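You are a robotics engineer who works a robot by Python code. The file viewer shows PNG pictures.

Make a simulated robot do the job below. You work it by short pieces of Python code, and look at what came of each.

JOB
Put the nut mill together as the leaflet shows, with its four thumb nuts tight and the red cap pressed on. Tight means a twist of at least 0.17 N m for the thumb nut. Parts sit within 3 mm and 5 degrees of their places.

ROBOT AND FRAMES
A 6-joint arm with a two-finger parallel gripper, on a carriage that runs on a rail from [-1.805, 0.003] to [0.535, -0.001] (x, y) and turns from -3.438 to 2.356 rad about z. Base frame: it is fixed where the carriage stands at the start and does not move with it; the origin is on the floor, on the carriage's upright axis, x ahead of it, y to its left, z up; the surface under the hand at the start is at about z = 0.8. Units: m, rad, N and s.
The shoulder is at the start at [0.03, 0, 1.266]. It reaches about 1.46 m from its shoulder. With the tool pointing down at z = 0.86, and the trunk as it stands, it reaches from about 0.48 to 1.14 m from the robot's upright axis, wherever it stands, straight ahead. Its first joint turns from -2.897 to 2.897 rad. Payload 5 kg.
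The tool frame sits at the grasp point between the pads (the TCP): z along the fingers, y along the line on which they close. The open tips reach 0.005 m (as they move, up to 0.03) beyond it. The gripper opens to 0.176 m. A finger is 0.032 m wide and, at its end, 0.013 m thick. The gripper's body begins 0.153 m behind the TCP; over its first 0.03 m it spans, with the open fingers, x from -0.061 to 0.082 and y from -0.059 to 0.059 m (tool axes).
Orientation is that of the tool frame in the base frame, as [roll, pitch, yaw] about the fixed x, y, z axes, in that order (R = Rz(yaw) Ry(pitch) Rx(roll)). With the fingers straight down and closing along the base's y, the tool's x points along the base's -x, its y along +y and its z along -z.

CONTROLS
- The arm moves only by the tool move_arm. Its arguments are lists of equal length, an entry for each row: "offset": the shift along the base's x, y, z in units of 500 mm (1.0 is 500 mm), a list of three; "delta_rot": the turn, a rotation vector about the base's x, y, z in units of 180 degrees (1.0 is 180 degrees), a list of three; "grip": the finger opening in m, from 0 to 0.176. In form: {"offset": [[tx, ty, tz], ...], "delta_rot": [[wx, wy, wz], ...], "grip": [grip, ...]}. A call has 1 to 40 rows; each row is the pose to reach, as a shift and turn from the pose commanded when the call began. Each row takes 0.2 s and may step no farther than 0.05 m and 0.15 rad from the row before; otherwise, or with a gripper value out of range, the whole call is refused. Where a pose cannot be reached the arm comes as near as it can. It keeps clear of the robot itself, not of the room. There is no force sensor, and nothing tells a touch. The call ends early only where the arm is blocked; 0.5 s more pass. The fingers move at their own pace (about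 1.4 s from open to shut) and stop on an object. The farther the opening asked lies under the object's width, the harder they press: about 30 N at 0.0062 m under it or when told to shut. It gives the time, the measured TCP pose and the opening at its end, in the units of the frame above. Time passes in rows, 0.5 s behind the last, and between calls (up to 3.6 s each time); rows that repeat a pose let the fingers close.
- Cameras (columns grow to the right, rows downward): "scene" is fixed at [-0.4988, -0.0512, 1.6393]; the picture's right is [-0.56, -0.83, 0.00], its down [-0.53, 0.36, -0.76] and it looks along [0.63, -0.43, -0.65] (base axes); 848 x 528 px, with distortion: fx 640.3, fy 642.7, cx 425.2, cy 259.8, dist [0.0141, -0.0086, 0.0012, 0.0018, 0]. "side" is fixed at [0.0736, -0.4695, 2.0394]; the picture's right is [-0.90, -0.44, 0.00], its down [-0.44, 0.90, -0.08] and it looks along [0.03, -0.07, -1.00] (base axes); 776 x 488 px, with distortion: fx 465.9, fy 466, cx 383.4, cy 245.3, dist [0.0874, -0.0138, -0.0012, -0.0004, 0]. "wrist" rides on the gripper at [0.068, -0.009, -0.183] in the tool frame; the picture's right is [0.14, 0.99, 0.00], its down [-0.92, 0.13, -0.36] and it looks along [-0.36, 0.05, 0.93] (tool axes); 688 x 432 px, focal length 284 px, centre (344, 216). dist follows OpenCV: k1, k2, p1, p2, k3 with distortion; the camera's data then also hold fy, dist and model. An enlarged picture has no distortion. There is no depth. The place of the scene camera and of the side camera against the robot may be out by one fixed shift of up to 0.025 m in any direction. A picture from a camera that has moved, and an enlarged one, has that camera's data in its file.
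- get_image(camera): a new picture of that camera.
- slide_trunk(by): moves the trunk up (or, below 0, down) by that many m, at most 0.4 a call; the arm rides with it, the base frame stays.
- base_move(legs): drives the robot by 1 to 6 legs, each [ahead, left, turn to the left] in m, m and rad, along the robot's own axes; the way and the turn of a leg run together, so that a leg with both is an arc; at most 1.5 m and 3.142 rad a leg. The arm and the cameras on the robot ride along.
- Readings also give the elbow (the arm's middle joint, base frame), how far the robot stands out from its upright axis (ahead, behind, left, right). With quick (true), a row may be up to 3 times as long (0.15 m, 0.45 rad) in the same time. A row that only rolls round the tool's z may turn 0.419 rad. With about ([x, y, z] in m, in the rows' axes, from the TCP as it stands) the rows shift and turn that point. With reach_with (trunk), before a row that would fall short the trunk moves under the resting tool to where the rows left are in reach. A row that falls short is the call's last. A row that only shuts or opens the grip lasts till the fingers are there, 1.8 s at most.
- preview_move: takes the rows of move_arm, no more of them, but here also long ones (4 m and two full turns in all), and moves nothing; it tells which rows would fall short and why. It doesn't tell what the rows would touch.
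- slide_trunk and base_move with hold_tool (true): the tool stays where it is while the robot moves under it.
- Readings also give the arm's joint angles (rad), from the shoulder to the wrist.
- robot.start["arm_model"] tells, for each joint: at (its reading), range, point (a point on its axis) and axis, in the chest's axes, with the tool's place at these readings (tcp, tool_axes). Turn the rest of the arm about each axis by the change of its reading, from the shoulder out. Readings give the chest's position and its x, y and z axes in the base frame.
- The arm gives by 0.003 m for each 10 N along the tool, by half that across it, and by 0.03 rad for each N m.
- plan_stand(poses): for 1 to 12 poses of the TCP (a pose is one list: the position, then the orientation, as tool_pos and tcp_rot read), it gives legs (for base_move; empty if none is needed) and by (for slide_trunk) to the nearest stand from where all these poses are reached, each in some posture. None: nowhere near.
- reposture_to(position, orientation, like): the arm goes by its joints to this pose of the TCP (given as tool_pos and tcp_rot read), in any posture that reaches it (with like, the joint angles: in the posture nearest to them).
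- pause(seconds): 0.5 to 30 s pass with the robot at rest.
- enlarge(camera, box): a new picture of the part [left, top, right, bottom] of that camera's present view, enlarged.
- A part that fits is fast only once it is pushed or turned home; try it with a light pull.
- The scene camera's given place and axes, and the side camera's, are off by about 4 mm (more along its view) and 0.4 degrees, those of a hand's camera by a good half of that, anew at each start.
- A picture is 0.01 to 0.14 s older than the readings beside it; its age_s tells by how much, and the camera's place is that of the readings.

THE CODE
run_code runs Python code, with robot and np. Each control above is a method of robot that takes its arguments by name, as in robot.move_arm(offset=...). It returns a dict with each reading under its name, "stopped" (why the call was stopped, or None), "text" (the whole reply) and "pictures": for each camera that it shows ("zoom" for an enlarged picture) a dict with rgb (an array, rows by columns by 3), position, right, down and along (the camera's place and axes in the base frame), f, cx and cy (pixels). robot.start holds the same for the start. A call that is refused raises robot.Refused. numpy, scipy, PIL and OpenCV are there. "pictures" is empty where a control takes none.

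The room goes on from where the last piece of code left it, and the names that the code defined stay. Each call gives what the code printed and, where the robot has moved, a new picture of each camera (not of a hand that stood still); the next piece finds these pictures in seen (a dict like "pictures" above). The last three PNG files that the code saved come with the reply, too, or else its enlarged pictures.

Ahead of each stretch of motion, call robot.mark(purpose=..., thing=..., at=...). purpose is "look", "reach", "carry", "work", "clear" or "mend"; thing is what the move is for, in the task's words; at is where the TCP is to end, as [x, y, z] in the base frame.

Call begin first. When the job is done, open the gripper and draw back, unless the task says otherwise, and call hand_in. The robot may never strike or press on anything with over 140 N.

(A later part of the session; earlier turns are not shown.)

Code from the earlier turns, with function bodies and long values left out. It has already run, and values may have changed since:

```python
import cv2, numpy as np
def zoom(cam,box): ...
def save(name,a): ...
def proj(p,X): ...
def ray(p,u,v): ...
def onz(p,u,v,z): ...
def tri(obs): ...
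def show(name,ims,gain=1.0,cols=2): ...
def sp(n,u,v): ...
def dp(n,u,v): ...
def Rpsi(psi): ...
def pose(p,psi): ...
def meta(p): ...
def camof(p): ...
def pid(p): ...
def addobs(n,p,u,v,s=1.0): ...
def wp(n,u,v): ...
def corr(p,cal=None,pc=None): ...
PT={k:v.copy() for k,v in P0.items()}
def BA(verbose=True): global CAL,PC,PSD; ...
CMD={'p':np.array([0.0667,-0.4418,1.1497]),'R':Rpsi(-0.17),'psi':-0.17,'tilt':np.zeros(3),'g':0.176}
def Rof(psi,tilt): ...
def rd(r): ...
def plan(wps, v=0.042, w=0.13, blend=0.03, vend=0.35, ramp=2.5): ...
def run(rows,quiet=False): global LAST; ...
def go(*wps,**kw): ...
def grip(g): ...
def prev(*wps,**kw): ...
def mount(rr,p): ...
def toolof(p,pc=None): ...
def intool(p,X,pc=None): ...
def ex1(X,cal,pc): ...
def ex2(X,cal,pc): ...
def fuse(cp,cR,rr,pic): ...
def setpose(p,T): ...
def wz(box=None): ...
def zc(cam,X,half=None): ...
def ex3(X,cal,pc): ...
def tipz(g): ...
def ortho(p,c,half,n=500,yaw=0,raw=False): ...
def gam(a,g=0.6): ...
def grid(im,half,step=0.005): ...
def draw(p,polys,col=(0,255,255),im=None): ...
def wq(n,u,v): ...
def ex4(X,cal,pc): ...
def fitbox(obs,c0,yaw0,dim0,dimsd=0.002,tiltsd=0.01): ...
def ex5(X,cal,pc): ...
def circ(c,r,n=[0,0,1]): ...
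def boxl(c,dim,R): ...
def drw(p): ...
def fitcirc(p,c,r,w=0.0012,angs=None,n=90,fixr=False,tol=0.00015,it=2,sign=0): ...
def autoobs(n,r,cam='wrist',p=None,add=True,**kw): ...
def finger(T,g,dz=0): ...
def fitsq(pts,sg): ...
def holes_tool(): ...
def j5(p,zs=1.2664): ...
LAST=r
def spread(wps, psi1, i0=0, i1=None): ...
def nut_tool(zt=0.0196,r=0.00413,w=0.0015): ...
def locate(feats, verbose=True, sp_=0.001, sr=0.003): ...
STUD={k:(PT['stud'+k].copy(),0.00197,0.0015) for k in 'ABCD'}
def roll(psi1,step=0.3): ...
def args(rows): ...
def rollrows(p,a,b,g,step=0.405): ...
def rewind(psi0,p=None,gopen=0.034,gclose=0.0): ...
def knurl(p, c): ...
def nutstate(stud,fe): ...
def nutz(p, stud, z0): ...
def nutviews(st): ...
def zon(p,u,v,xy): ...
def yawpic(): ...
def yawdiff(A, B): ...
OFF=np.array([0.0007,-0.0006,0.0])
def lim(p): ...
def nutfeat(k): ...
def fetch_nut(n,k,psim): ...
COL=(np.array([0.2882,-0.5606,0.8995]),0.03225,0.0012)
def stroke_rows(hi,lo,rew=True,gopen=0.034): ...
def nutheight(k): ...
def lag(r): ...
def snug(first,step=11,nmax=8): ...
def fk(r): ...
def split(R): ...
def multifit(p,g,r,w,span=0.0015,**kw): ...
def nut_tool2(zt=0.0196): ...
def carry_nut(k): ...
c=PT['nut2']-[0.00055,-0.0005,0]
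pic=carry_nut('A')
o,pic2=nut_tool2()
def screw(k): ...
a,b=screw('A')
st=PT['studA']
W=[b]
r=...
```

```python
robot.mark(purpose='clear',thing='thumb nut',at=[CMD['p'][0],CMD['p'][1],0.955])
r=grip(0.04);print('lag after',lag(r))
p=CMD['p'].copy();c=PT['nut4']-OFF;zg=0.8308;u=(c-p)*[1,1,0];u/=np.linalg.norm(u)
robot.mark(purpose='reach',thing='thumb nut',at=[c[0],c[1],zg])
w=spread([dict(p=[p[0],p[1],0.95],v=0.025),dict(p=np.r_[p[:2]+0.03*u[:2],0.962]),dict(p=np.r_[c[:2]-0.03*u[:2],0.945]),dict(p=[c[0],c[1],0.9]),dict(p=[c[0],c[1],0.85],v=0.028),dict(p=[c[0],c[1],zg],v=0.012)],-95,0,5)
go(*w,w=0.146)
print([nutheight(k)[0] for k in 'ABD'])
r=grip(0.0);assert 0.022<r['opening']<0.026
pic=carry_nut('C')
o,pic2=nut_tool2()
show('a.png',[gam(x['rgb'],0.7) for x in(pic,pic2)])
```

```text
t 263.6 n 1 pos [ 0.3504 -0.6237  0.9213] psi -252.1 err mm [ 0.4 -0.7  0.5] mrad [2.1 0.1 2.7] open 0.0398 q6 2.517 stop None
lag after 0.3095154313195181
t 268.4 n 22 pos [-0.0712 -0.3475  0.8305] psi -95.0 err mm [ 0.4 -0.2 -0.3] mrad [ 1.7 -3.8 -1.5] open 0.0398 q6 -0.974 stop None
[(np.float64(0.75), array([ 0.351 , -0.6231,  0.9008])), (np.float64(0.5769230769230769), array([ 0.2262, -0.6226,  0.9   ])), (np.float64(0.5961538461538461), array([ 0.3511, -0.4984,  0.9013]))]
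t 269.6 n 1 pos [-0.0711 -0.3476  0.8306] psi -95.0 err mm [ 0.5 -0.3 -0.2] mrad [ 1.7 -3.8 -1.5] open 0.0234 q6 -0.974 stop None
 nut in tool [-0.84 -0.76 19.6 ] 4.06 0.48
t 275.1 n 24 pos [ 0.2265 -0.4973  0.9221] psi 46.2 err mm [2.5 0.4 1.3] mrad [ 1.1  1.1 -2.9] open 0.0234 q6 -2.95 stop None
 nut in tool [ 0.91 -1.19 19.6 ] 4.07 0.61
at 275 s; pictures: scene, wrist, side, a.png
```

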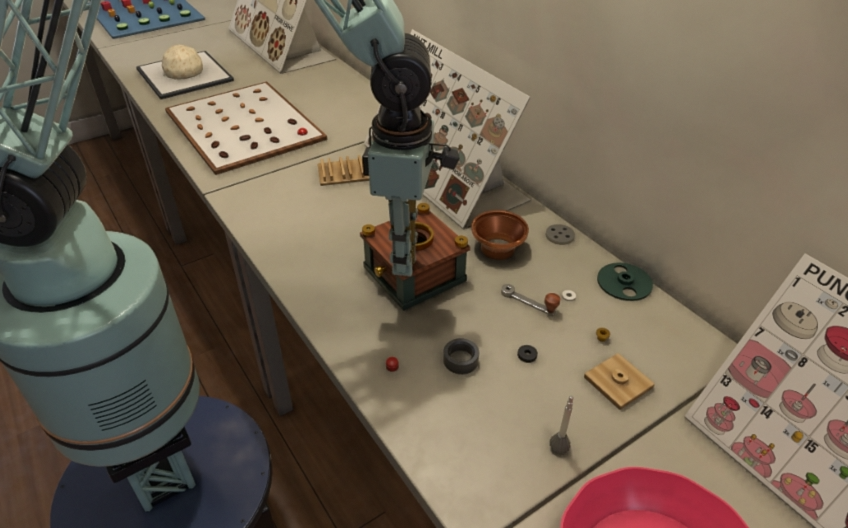

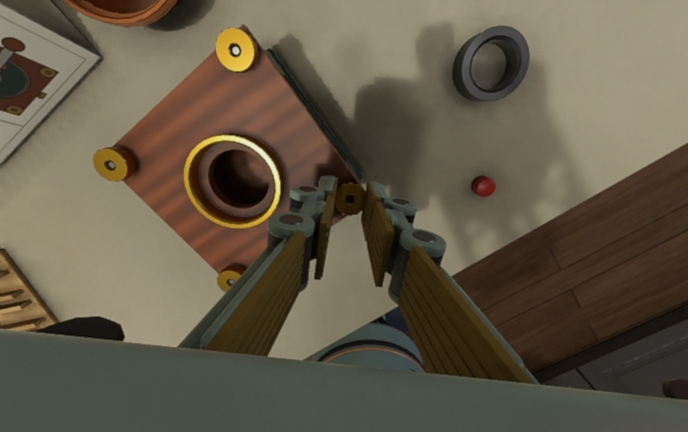

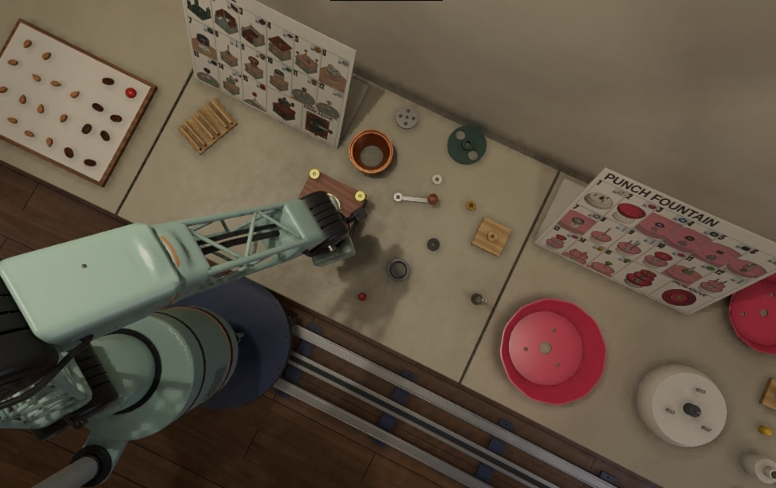

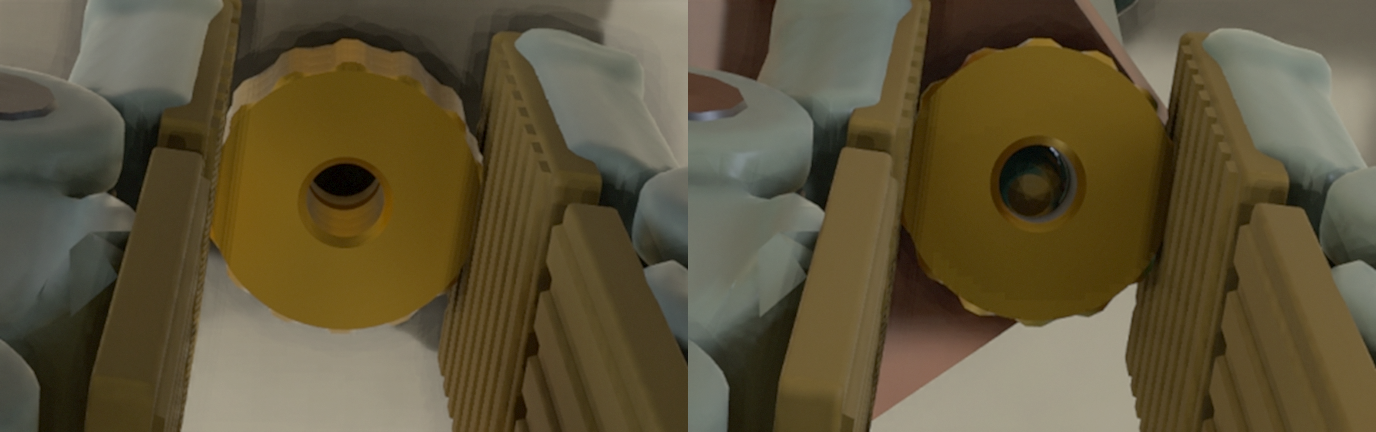

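```python
NF=lambda k:(np.r_[PT['stud'+k][:2],0.8988],0.0119,0.001)
T,ims=locate([COL,NF('A'),NF('B'),(PT['ring'],0.0295,0.002)])
print('stud in tool',intool(pic2,PT['studC']))
p=zc('wrist',PT['studC']+[0,0,0.005],24)
T=toolof(p);g=T[0]+T[1]@np.array([0.0025,0,0.019])
show('a.png',[cv2.resize(gam(p['rgb'],0.5),None,fx=1.3,fy=1.3),cv2.resize(gam(draw(p,[circ(PT['studC'],0.002),circ(PT['studC']-[0,0,0.002],0.003)]),0.5),None,fx=1.3,fy=1.3),gam(zc('scene',PT['studC'],25)['rgb'],0.6)])
for tl in (0,10,15,20):
    pass
print(meta(p))
```

```text
feat [ 0.2882 -0.5606  0.8995] d [-0.15  0.12] r 32.13 inl 1.0 True
  feat [ 0.3507 -0.6236  0.8988] d [-0.46  0.26] r 11.92 inl 0.87 True
  feat [ 0.2256 -0.6233  0.8988] d [-0.38  0.17] r 11.92 inl 1.0 True
  feat [ 0.0607 -0.5034  0.822 ] d [-0.36 -0.73] r 29.47 inl 0.83 True
locate n 4 res [ 1.5 -1.3 -0.1  0.6 -1.5 -0.2  0.4  1.2] tool-cmd mm [ 1.93 -0.01  0.82] mrad [ 1.7  0.4 -4.2]
stud in tool [ 0.0005 -0.0003  0.0246]
{'position': array([ 0.1854, -0.5536,  1.1048]), 'right': array([-0.8096,  0.587 , -0.0004]), 'down': array([0.547 , 0.7546, 0.3626]), 'along': array([ 0.2132,  0.2933, -0.932 ]), 'f': 4063.9, 'cx': 265.3, 'cy': 406.3, 'age_s': 0.05}
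at 275 s; pictures: a.png
```

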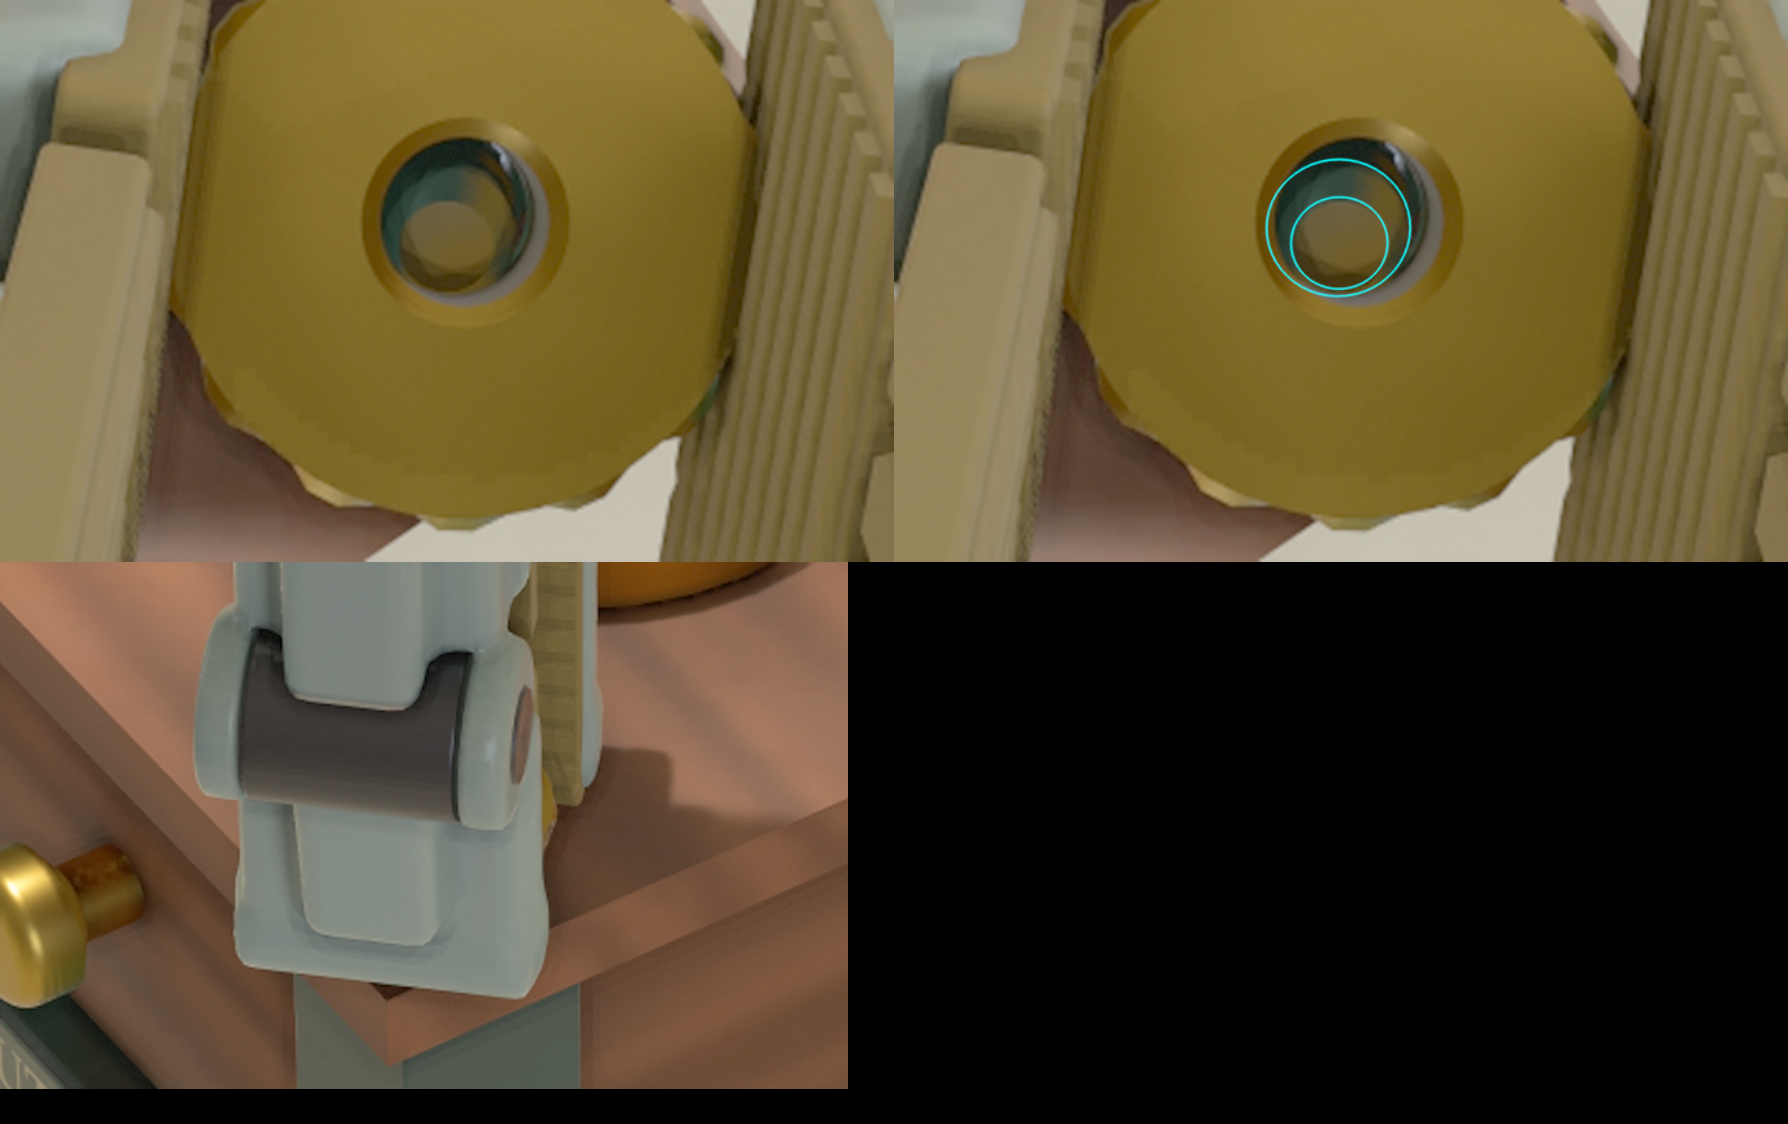

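```python
st=PT['studC'];ax=np.r_[st[:2]-OFF[:2],0.9215]
robot.mark(purpose='mend',thing='thumb nut',at=ax.tolist())
run(np.array([np.r_[CMD['p'],CMD['psi'],0.031,0,0,0],np.r_[ax,CMD['psi'],0.031,0,0,0]]))
T,ims=locate([COL,NF('A'),NF('B')],False)
p=zc('wrist',st+[0,0,0.005],34)
show('a.png',[gam(p['rgb'],0.55),gam(draw(p,[circ(st,0.002),circ(np.r_[st[:2],0.903],0.0119),circ(np.r_[st[:2],0.903],0.00417)]),0.55)])
```

```text
t 276.5 n 2 pos [ 0.2262 -0.4981  0.9219] psi 46.2 err mm [ 1.  -0.5  0.4] mrad [ 1.1  1.1 -2.9] open 0.0312 q6 -2.95 stop None
locate n 3 res [ 1.1 -0.4 -0.6 -0.2 -0.4  0.5] tool-cmd mm [-0.04 -1.05 -0.14] mrad [-1.   0.1 -1.7]
at 276 s; pictures: scene, wrist, side, a.png
```

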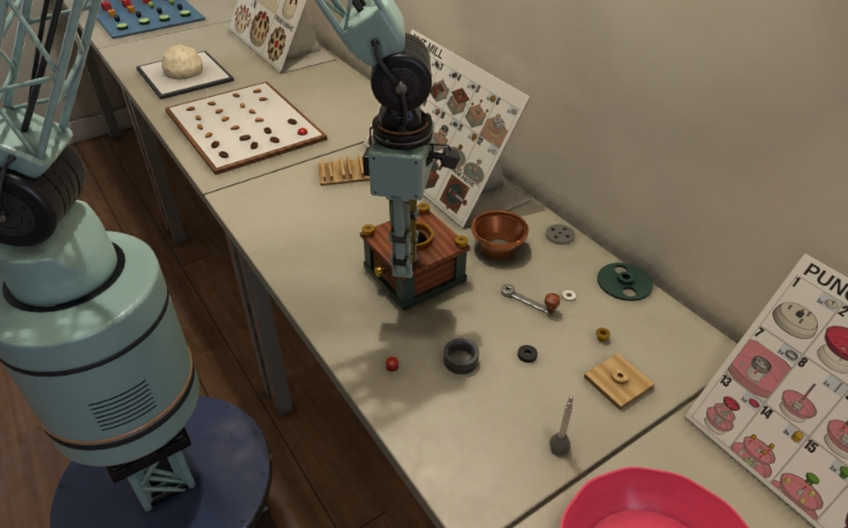

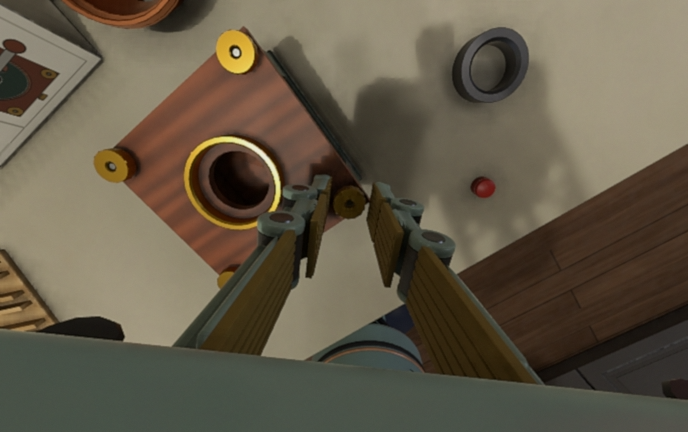

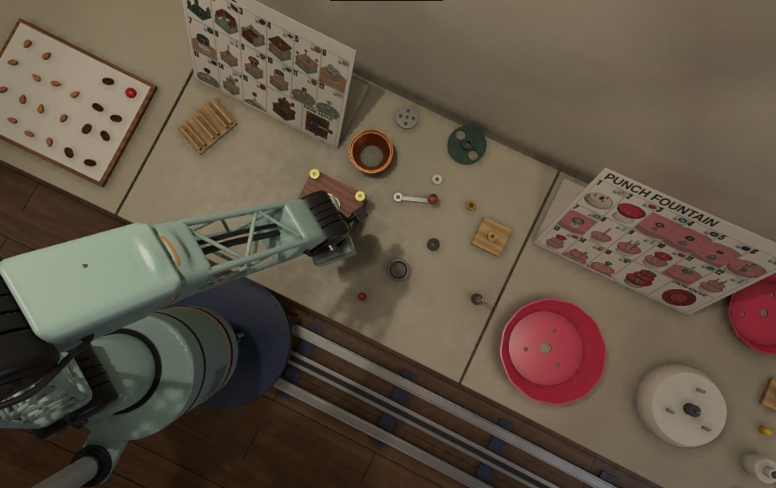

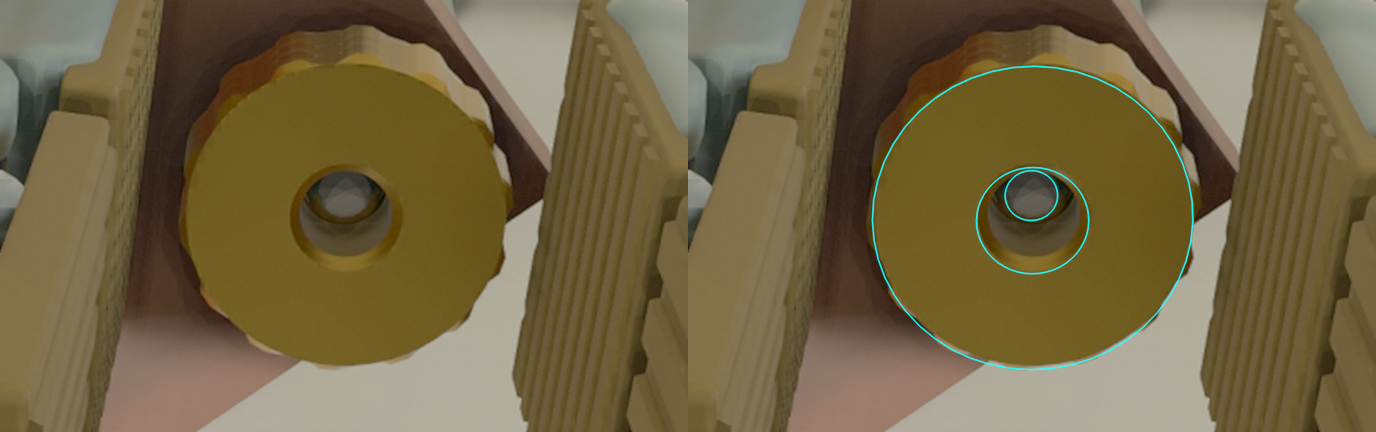

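```python
robot.mark(purpose='work',thing='thumb nut',at=[ax[0],ax[1],0.9198])
grip(0.0)
hi,lo=lim(st);ax=np.r_[st[:2]-OFF[:2],0.9198]
a=CMD['psi']-5;run(np.array([np.r_[ax,a,0,0,0,0]]+rollrows(ax,a,lo,0.0)))
p1=zc('wrist',st+[0,0,0.005],34)
for i in range(3): r=run(stroke_rows(hi,lo))
p2=zc('wrist',st+[0,0,0.003],34)
show('a.png',[gam(x['rgb'],0.6) for x in(p1,p2)])
```

```text
t 277.0 n 1 pos [ 0.2262 -0.4982  0.9215] psi 46.2 err mm [ 1.  -0.6  0. ] mrad [ 2.5  2.6 -6.9] open 0.0232 q6 -2.946 stop None
t 281.5 n 17 pos [ 0.2251 -0.4984  0.9199] psi -292.5 err mm [-0.1 -0.8  0.1] mrad [ 3.4  0.3 -2.1] open 0.0232 q6 2.96 stop None
t 292.2 n 34 pos [ 0.2261 -0.497   0.9188] psi -292.5 err mm [ 0.9  0.6 -1. ] mrad [ 3.  -0.6 -0.1] open 0.0248 q6 2.953 stop None
t 302.6 n 34 pos [ 0.2251 -0.4978  0.9195] psi -292.5 err mm [-0.1 -0.2 -0.3] mrad [ 3.  -0.6 -2.1] open 0.0235 q6 2.955 stop None
t 312.6 n 34 pos [ 0.2252 -0.4976  0.9199] psi -292.5 err mm [0.  0.  0.1] mrad [ 4.8 -1.4 -2.1] open 0.0249 q6 2.955 stop None
at 313 s; pictures: scene, wrist, side, a.png
```

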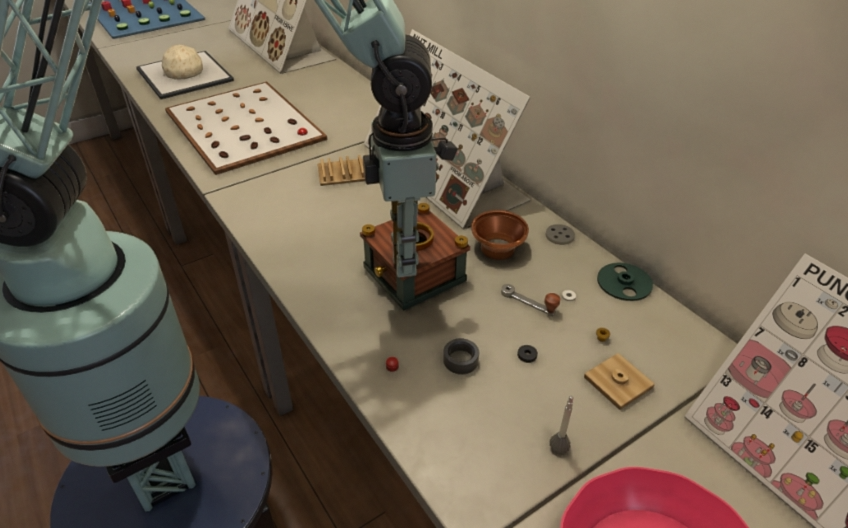

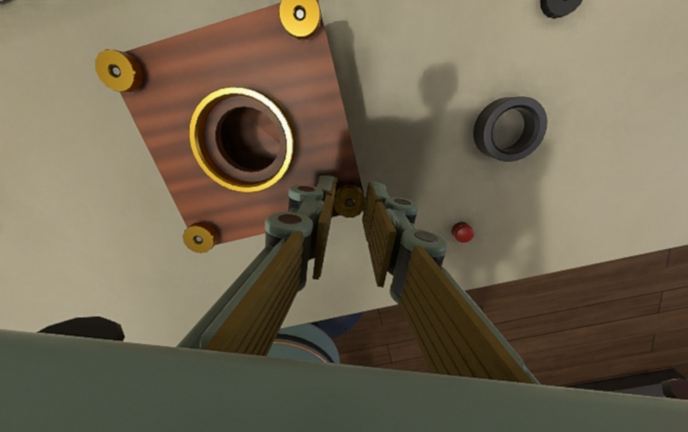

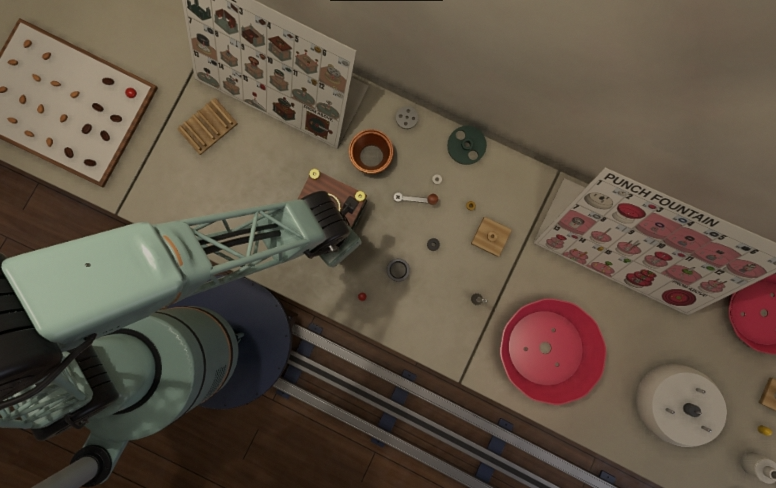

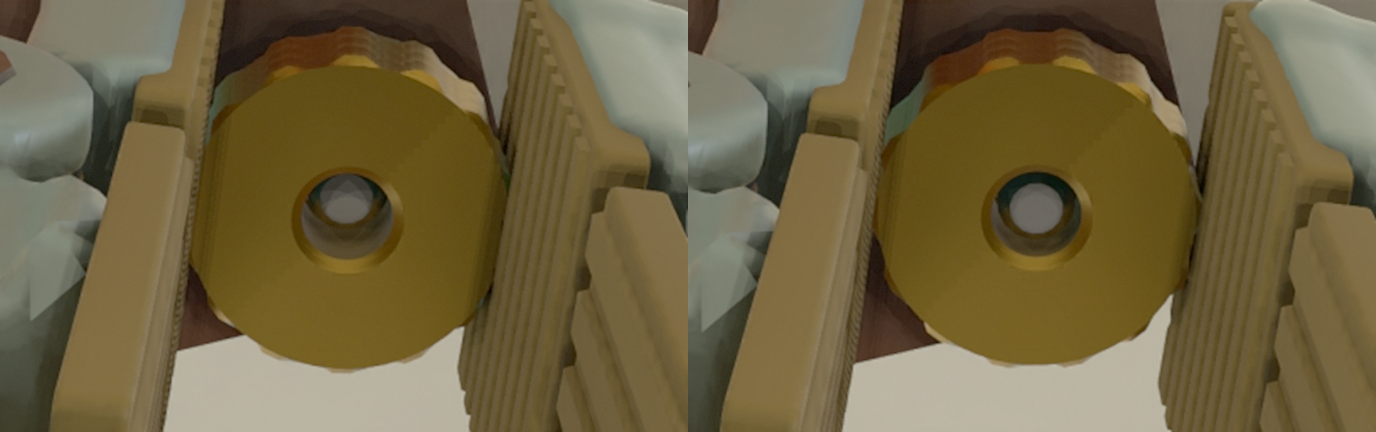

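```python
robot.mark(purpose='work',thing='thumb nut',at=CMD['p'].tolist())
hi5=lo+337.5
rows=stroke_rows(hi5,hi5-262);n=len(rollrows(ax,hi5,hi5-262,0))
r=run(rows[:-n]);W=[zc('wrist',np.r_[st[:2],0.899],34)]
r=run(rows[-n:]);W.append(zc('wrist',np.r_[st[:2],0.899],34));print(CMD['psi'],r['opening'],lag(r))
show('a.png',[gam(x['rgb'],0.6) for x in W]+[gam(zc('scene',st,22)['rgb'],0.6)])
```

```text
t 318.2 n 18 pos [ 0.2249 -0.4982  0.9224] psi 45.0 err mm [-0.3 -0.6  2.6] mrad [ 1.8  0.4 -1.4] open 0.0231 q6 -2.93 stop None
t 321.9 n 13 pos [ 0.2263 -0.4988  0.9209] psi -217.0 err mm [ 1.1 -1.2  1.1] mrad [-2.7  5.8 -2.8] open 0.0243 q6 1.641 stop None
-216.9659136041156 0.0243 -2.4997951273797447
at 322 s; pictures: scene, wrist, side, a.png
```

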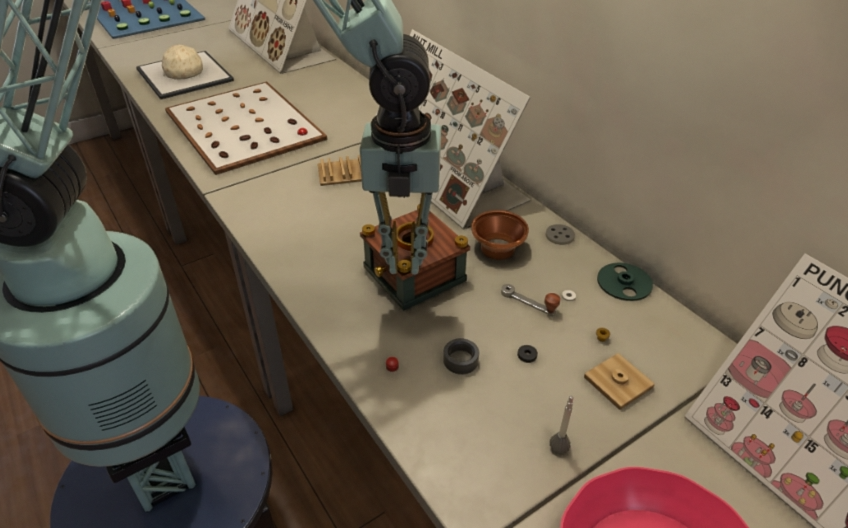

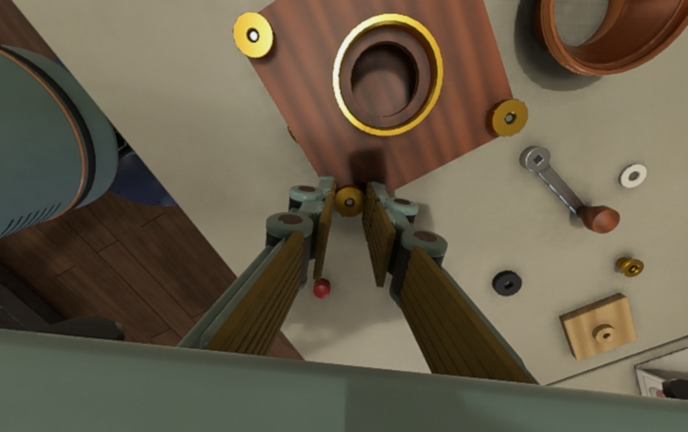

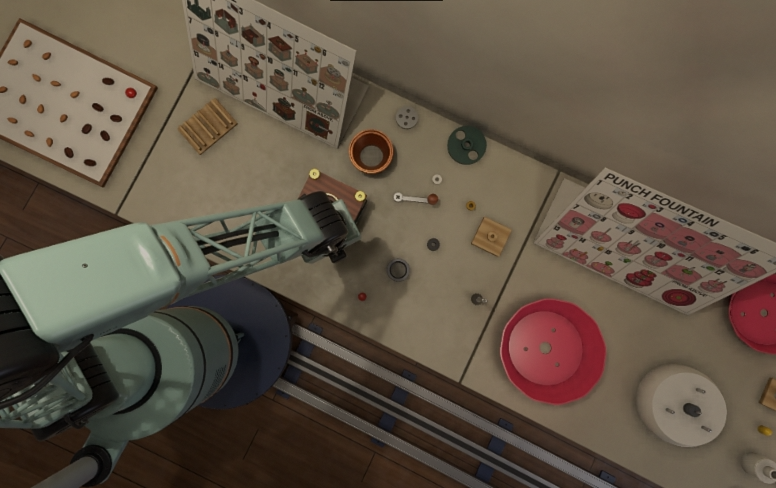

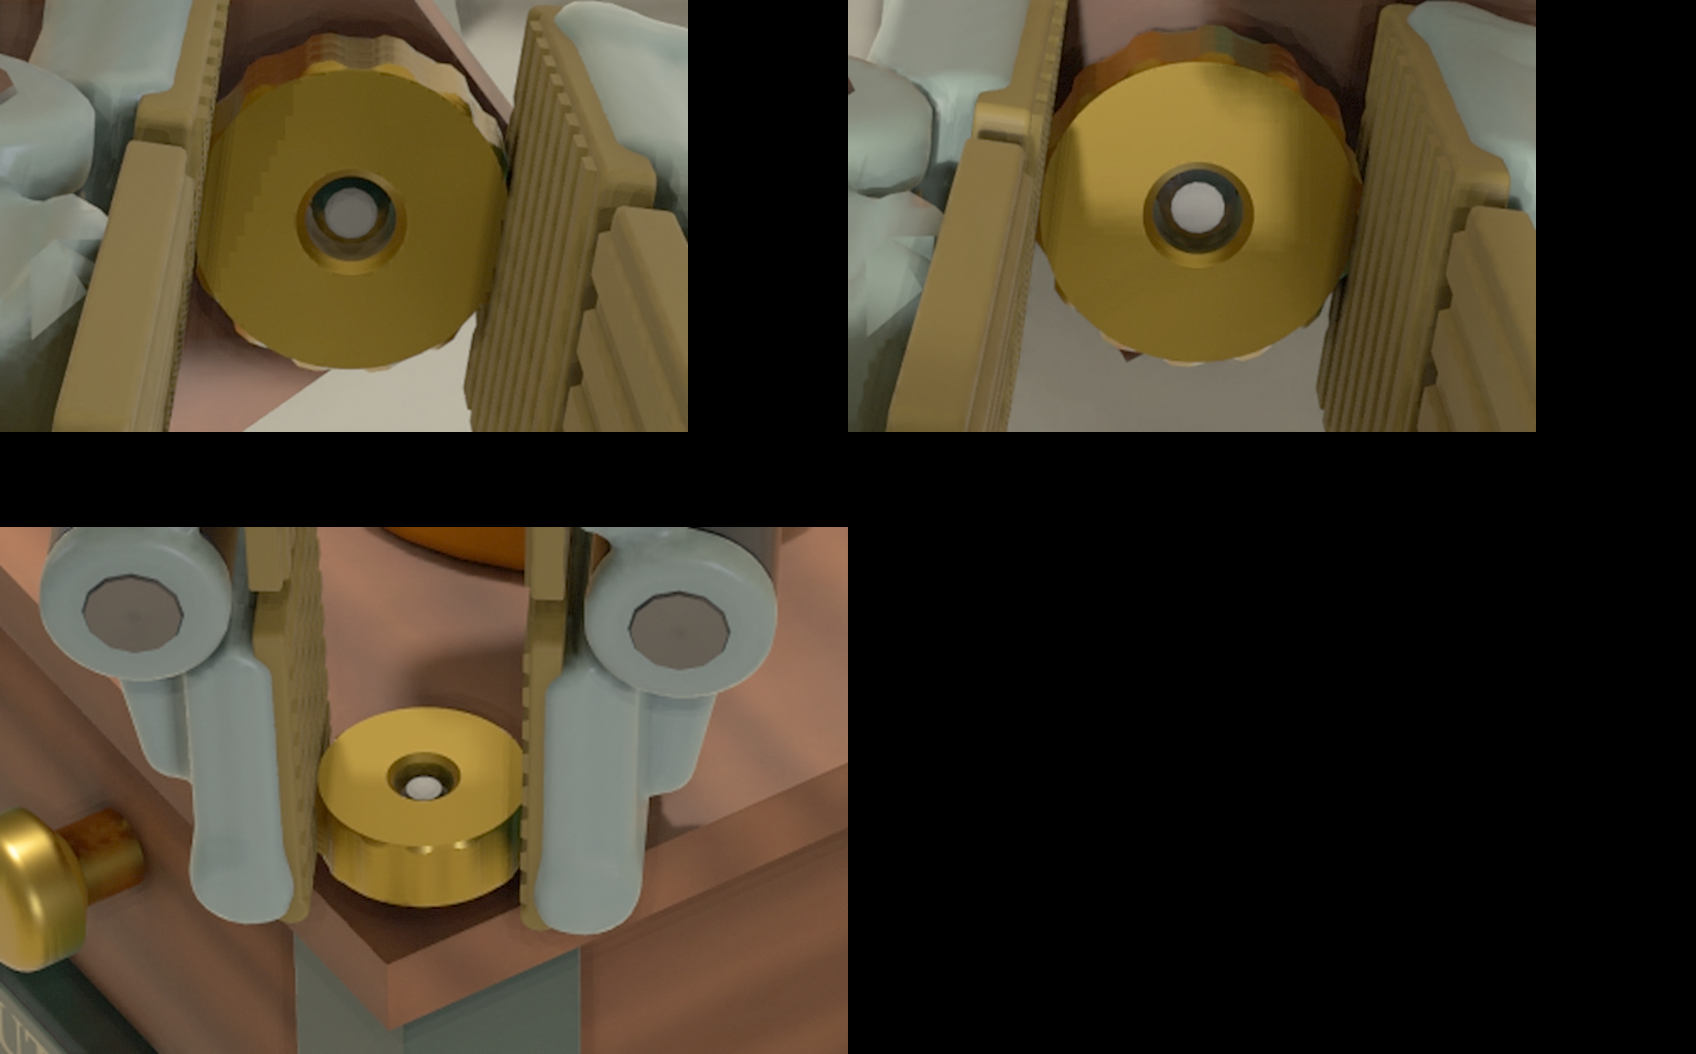

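```python
robot.mark(purpose='work',thing='thumb nut',at=CMD['p'].tolist())
r=run(np.array(rollrows(CMD['p'],CMD['psi'],CMD['psi']-18,0.0,0.3)));print(r['opening'],lag(r))
if lag(r)>6:
    robot.mark(purpose='clear',thing='thumb nut',at=[CMD['p'][0],CMD['p'][1],0.96])
    r=grip(0.04);print('after',lag(r))
def wallview(p,y,x0=-0.15,x1=0.30,z0=0.83,z1=1.13,res=0.001):
    xx,zz=np.meshgrid(np.arange(x1,x0,-res),np.arange(z1,z0,-res))
    m=proj(corr(p),np.stack([xx,np.full_like(xx,y),zz],-1).reshape(-1,3)).reshape(xx.shape+(2,)).astype(np.float32)
    h,w=p['rgb'].shape[:2];ok=(m[...,0]>2)&(m[...,0]<w-3)&(m[...,1]>2)&(m[...,1]<h-3)
    return cv2.remap(p['rgb'].astype(np.float32).mean(2),m[...,0],m[...,1],cv2.INTER_LINEAR,borderMode=cv2.BORDER_REPLICATE),ok
a=zoom('scene',[530,30,848,330]);b=zoom('side',[360,0,660,170])
def hp(i): i=np.log(i+1);return cv2.GaussianBlur(i,(0,0),4)-cv2.GaussianBlur(i,(0,0),16)
out=[]
for y in np.arange(-0.93,-1.06,-0.005):
    A,oa=wallview(a,y,z0=0.88);B,ob=wallview(b,y,z0=0.88);ok=cv2.erode((oa&ob).astype(np.uint8),np.ones((31,31)))>0
    x,w_=hp(A)[ok],hp(B)[ok];out.append((round(y,3),round(float(np.corrcoef(np.clip(x,-.02,.02),np.clip(w_,-.02,.02))[0,1]),2),int(ok.sum())))
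print(out)
yb=max(out,key=lambda t:t[1])[0]
show('a.png',[np.repeat((128+hp(wallview(p,yb)[0])*8000)[...,None],3,2) for p in(a,b)])
show('b.png',[a,b],1.5)
```

```text
t 323.3 n 3 pos [ 0.2262 -0.499   0.9212] psi -235.0 err mm [ 1.  -1.4  1.4] mrad [-0.7 -2.5  1.3] open 0.0239 q6 1.944 stop None
0.0239 2.341919030790507
[(np.float64(-0.93), 0.12, 112500), (np.float64(-0.935), 0.18, 112500), (np.float64(-0.94), 0.33, 112500), (np.float64(-0.945), 0.58, 112500), (np.float64(-0.95), 0.74, 112500), (np.float64(-0.955), 0.65, 112500), (np.float64(-0.96), 0.47, 112500), (np.float64(-0.965), 0.36, 112500), (np.float64(-0.97), 0.27, 112244), (np.float64(-0.975), 0.17, 111940), (np.float64(-0.98), 0.12, 111527), (np.float64(-0.985), 0.14, 111071), (np.float64(-0.99), 0.17, 110538), (np.float64(-0.995), 0.14, 109913), (np.float64(-1.0), 0.1, 109212), (np.float64(-1.005), 0.08, 108435), (np.float64(-1.01), 0.1, 107598), (np.float64(-1.015), 0.11, 106667), (np.float64(-1.02), 0.1, 105662), (np.float64(-1.025), 0.01, 104597), (np.float64(-1.03), -0.06, 103438), (np.float64(-1.035), -0.08, 102203), (np.float64(-1.04), -0.04, 100910), (np.float64(-1.045), -0.01, 99507), (np.float64(-1.05), -0.06, 98060), (np.float64(-1.055), -0.12, 96536)]
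at 323 s; pictures: scene, wrist, side, a.png, b.png
```

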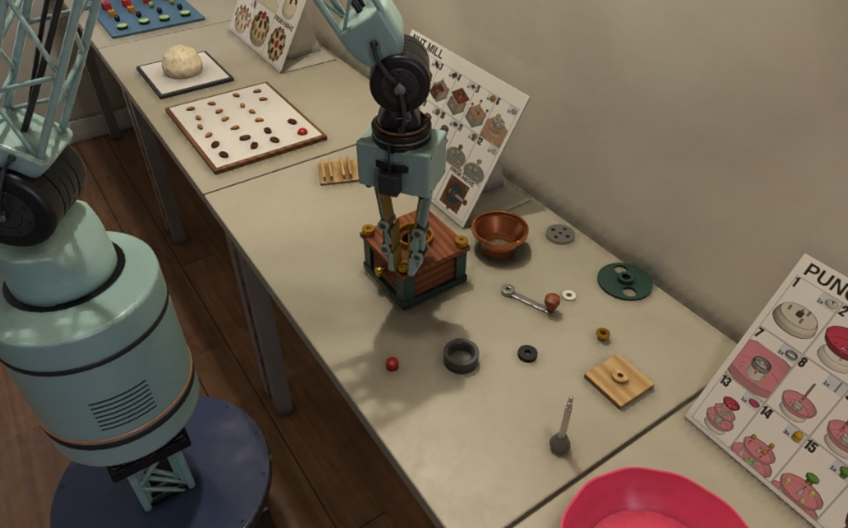

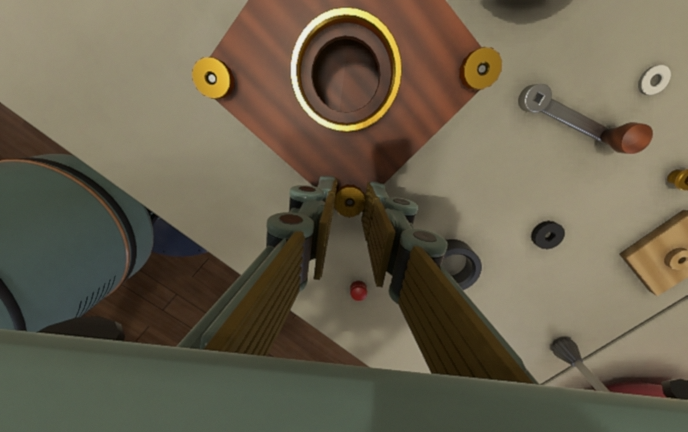

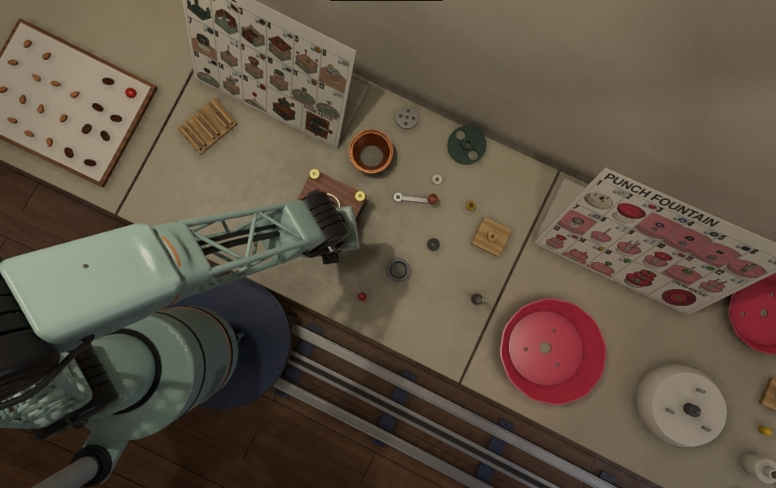

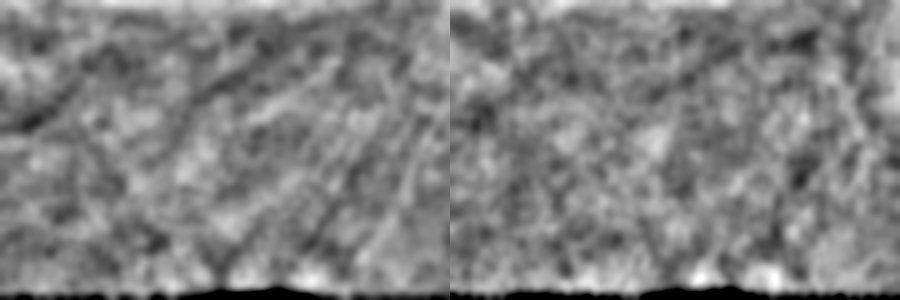

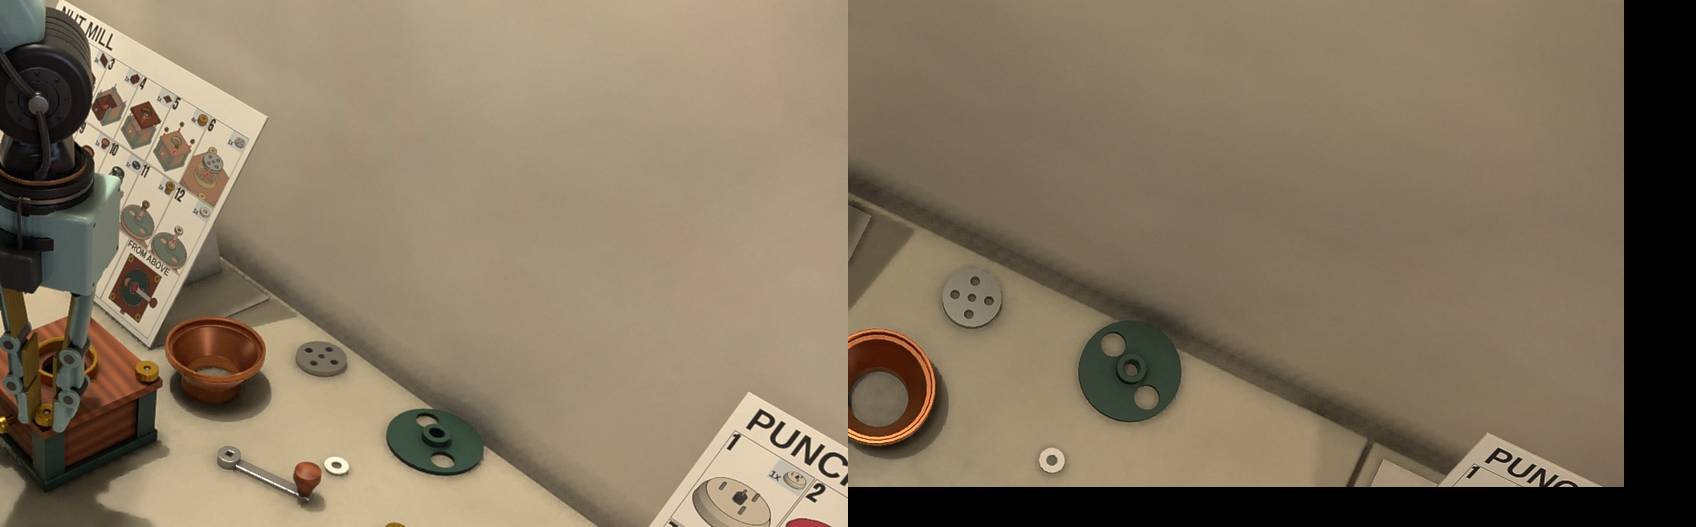

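```python
robot.mark(purpose='work',thing='thumb nut',at=CMD['p'].tolist())
cN=np.r_[st[:2],0.8988];Wn=[zc('wrist',cN,34)]
r=run(np.array(rollrows(CMD['p'],CMD['psi'],CMD['psi']-46,0.0,0.25)));print(CMD['psi'],r['opening'],lag(r));Wn.append(zc('wrist',cN,34))
Y0=yawpic()
robot.mark(purpose='clear',thing='thumb nut',at=[CMD['p'][0],CMD['p'][1],0.96])
r=grip(0.04);print('after',lag(r));Y1=yawpic();print(yawdiff(Y0,Y1));Wn.append(zc('wrist',cN,34))
show('a.png',[gam(x['rgb'],0.6) for x in Wn])
show('b.png',[gam(ortho(x,cN,0.018,450),0.6) for x in [W[-1]]+Wn],cols=4)
```

```text
t 324.7 n 5 pos [ 0.2261 -0.4991  0.9207] psi -281.0 err mm [ 0.9 -1.5  0.9] mrad [-1.1 -0.4 12.2] open 0.0236 q6 2.738 stop None
-280.9659136041156 0.0236 12.053653921007879
t 325.4 n 1 pos [ 0.226  -0.4991  0.9207] psi -281.0 err mm [ 0.8 -1.5  0.9] mrad [-1.1 -0.2  3.2] open 0.0395 q6 2.747 stop None
after 3.0536539210084257
(array([-0.31,  0.04, -0.14, -0.46, -0.85, -9.72]), 137, np.float64(0.52))
at 325 s; pictures: scene, wrist, side, a.png, b.png
```

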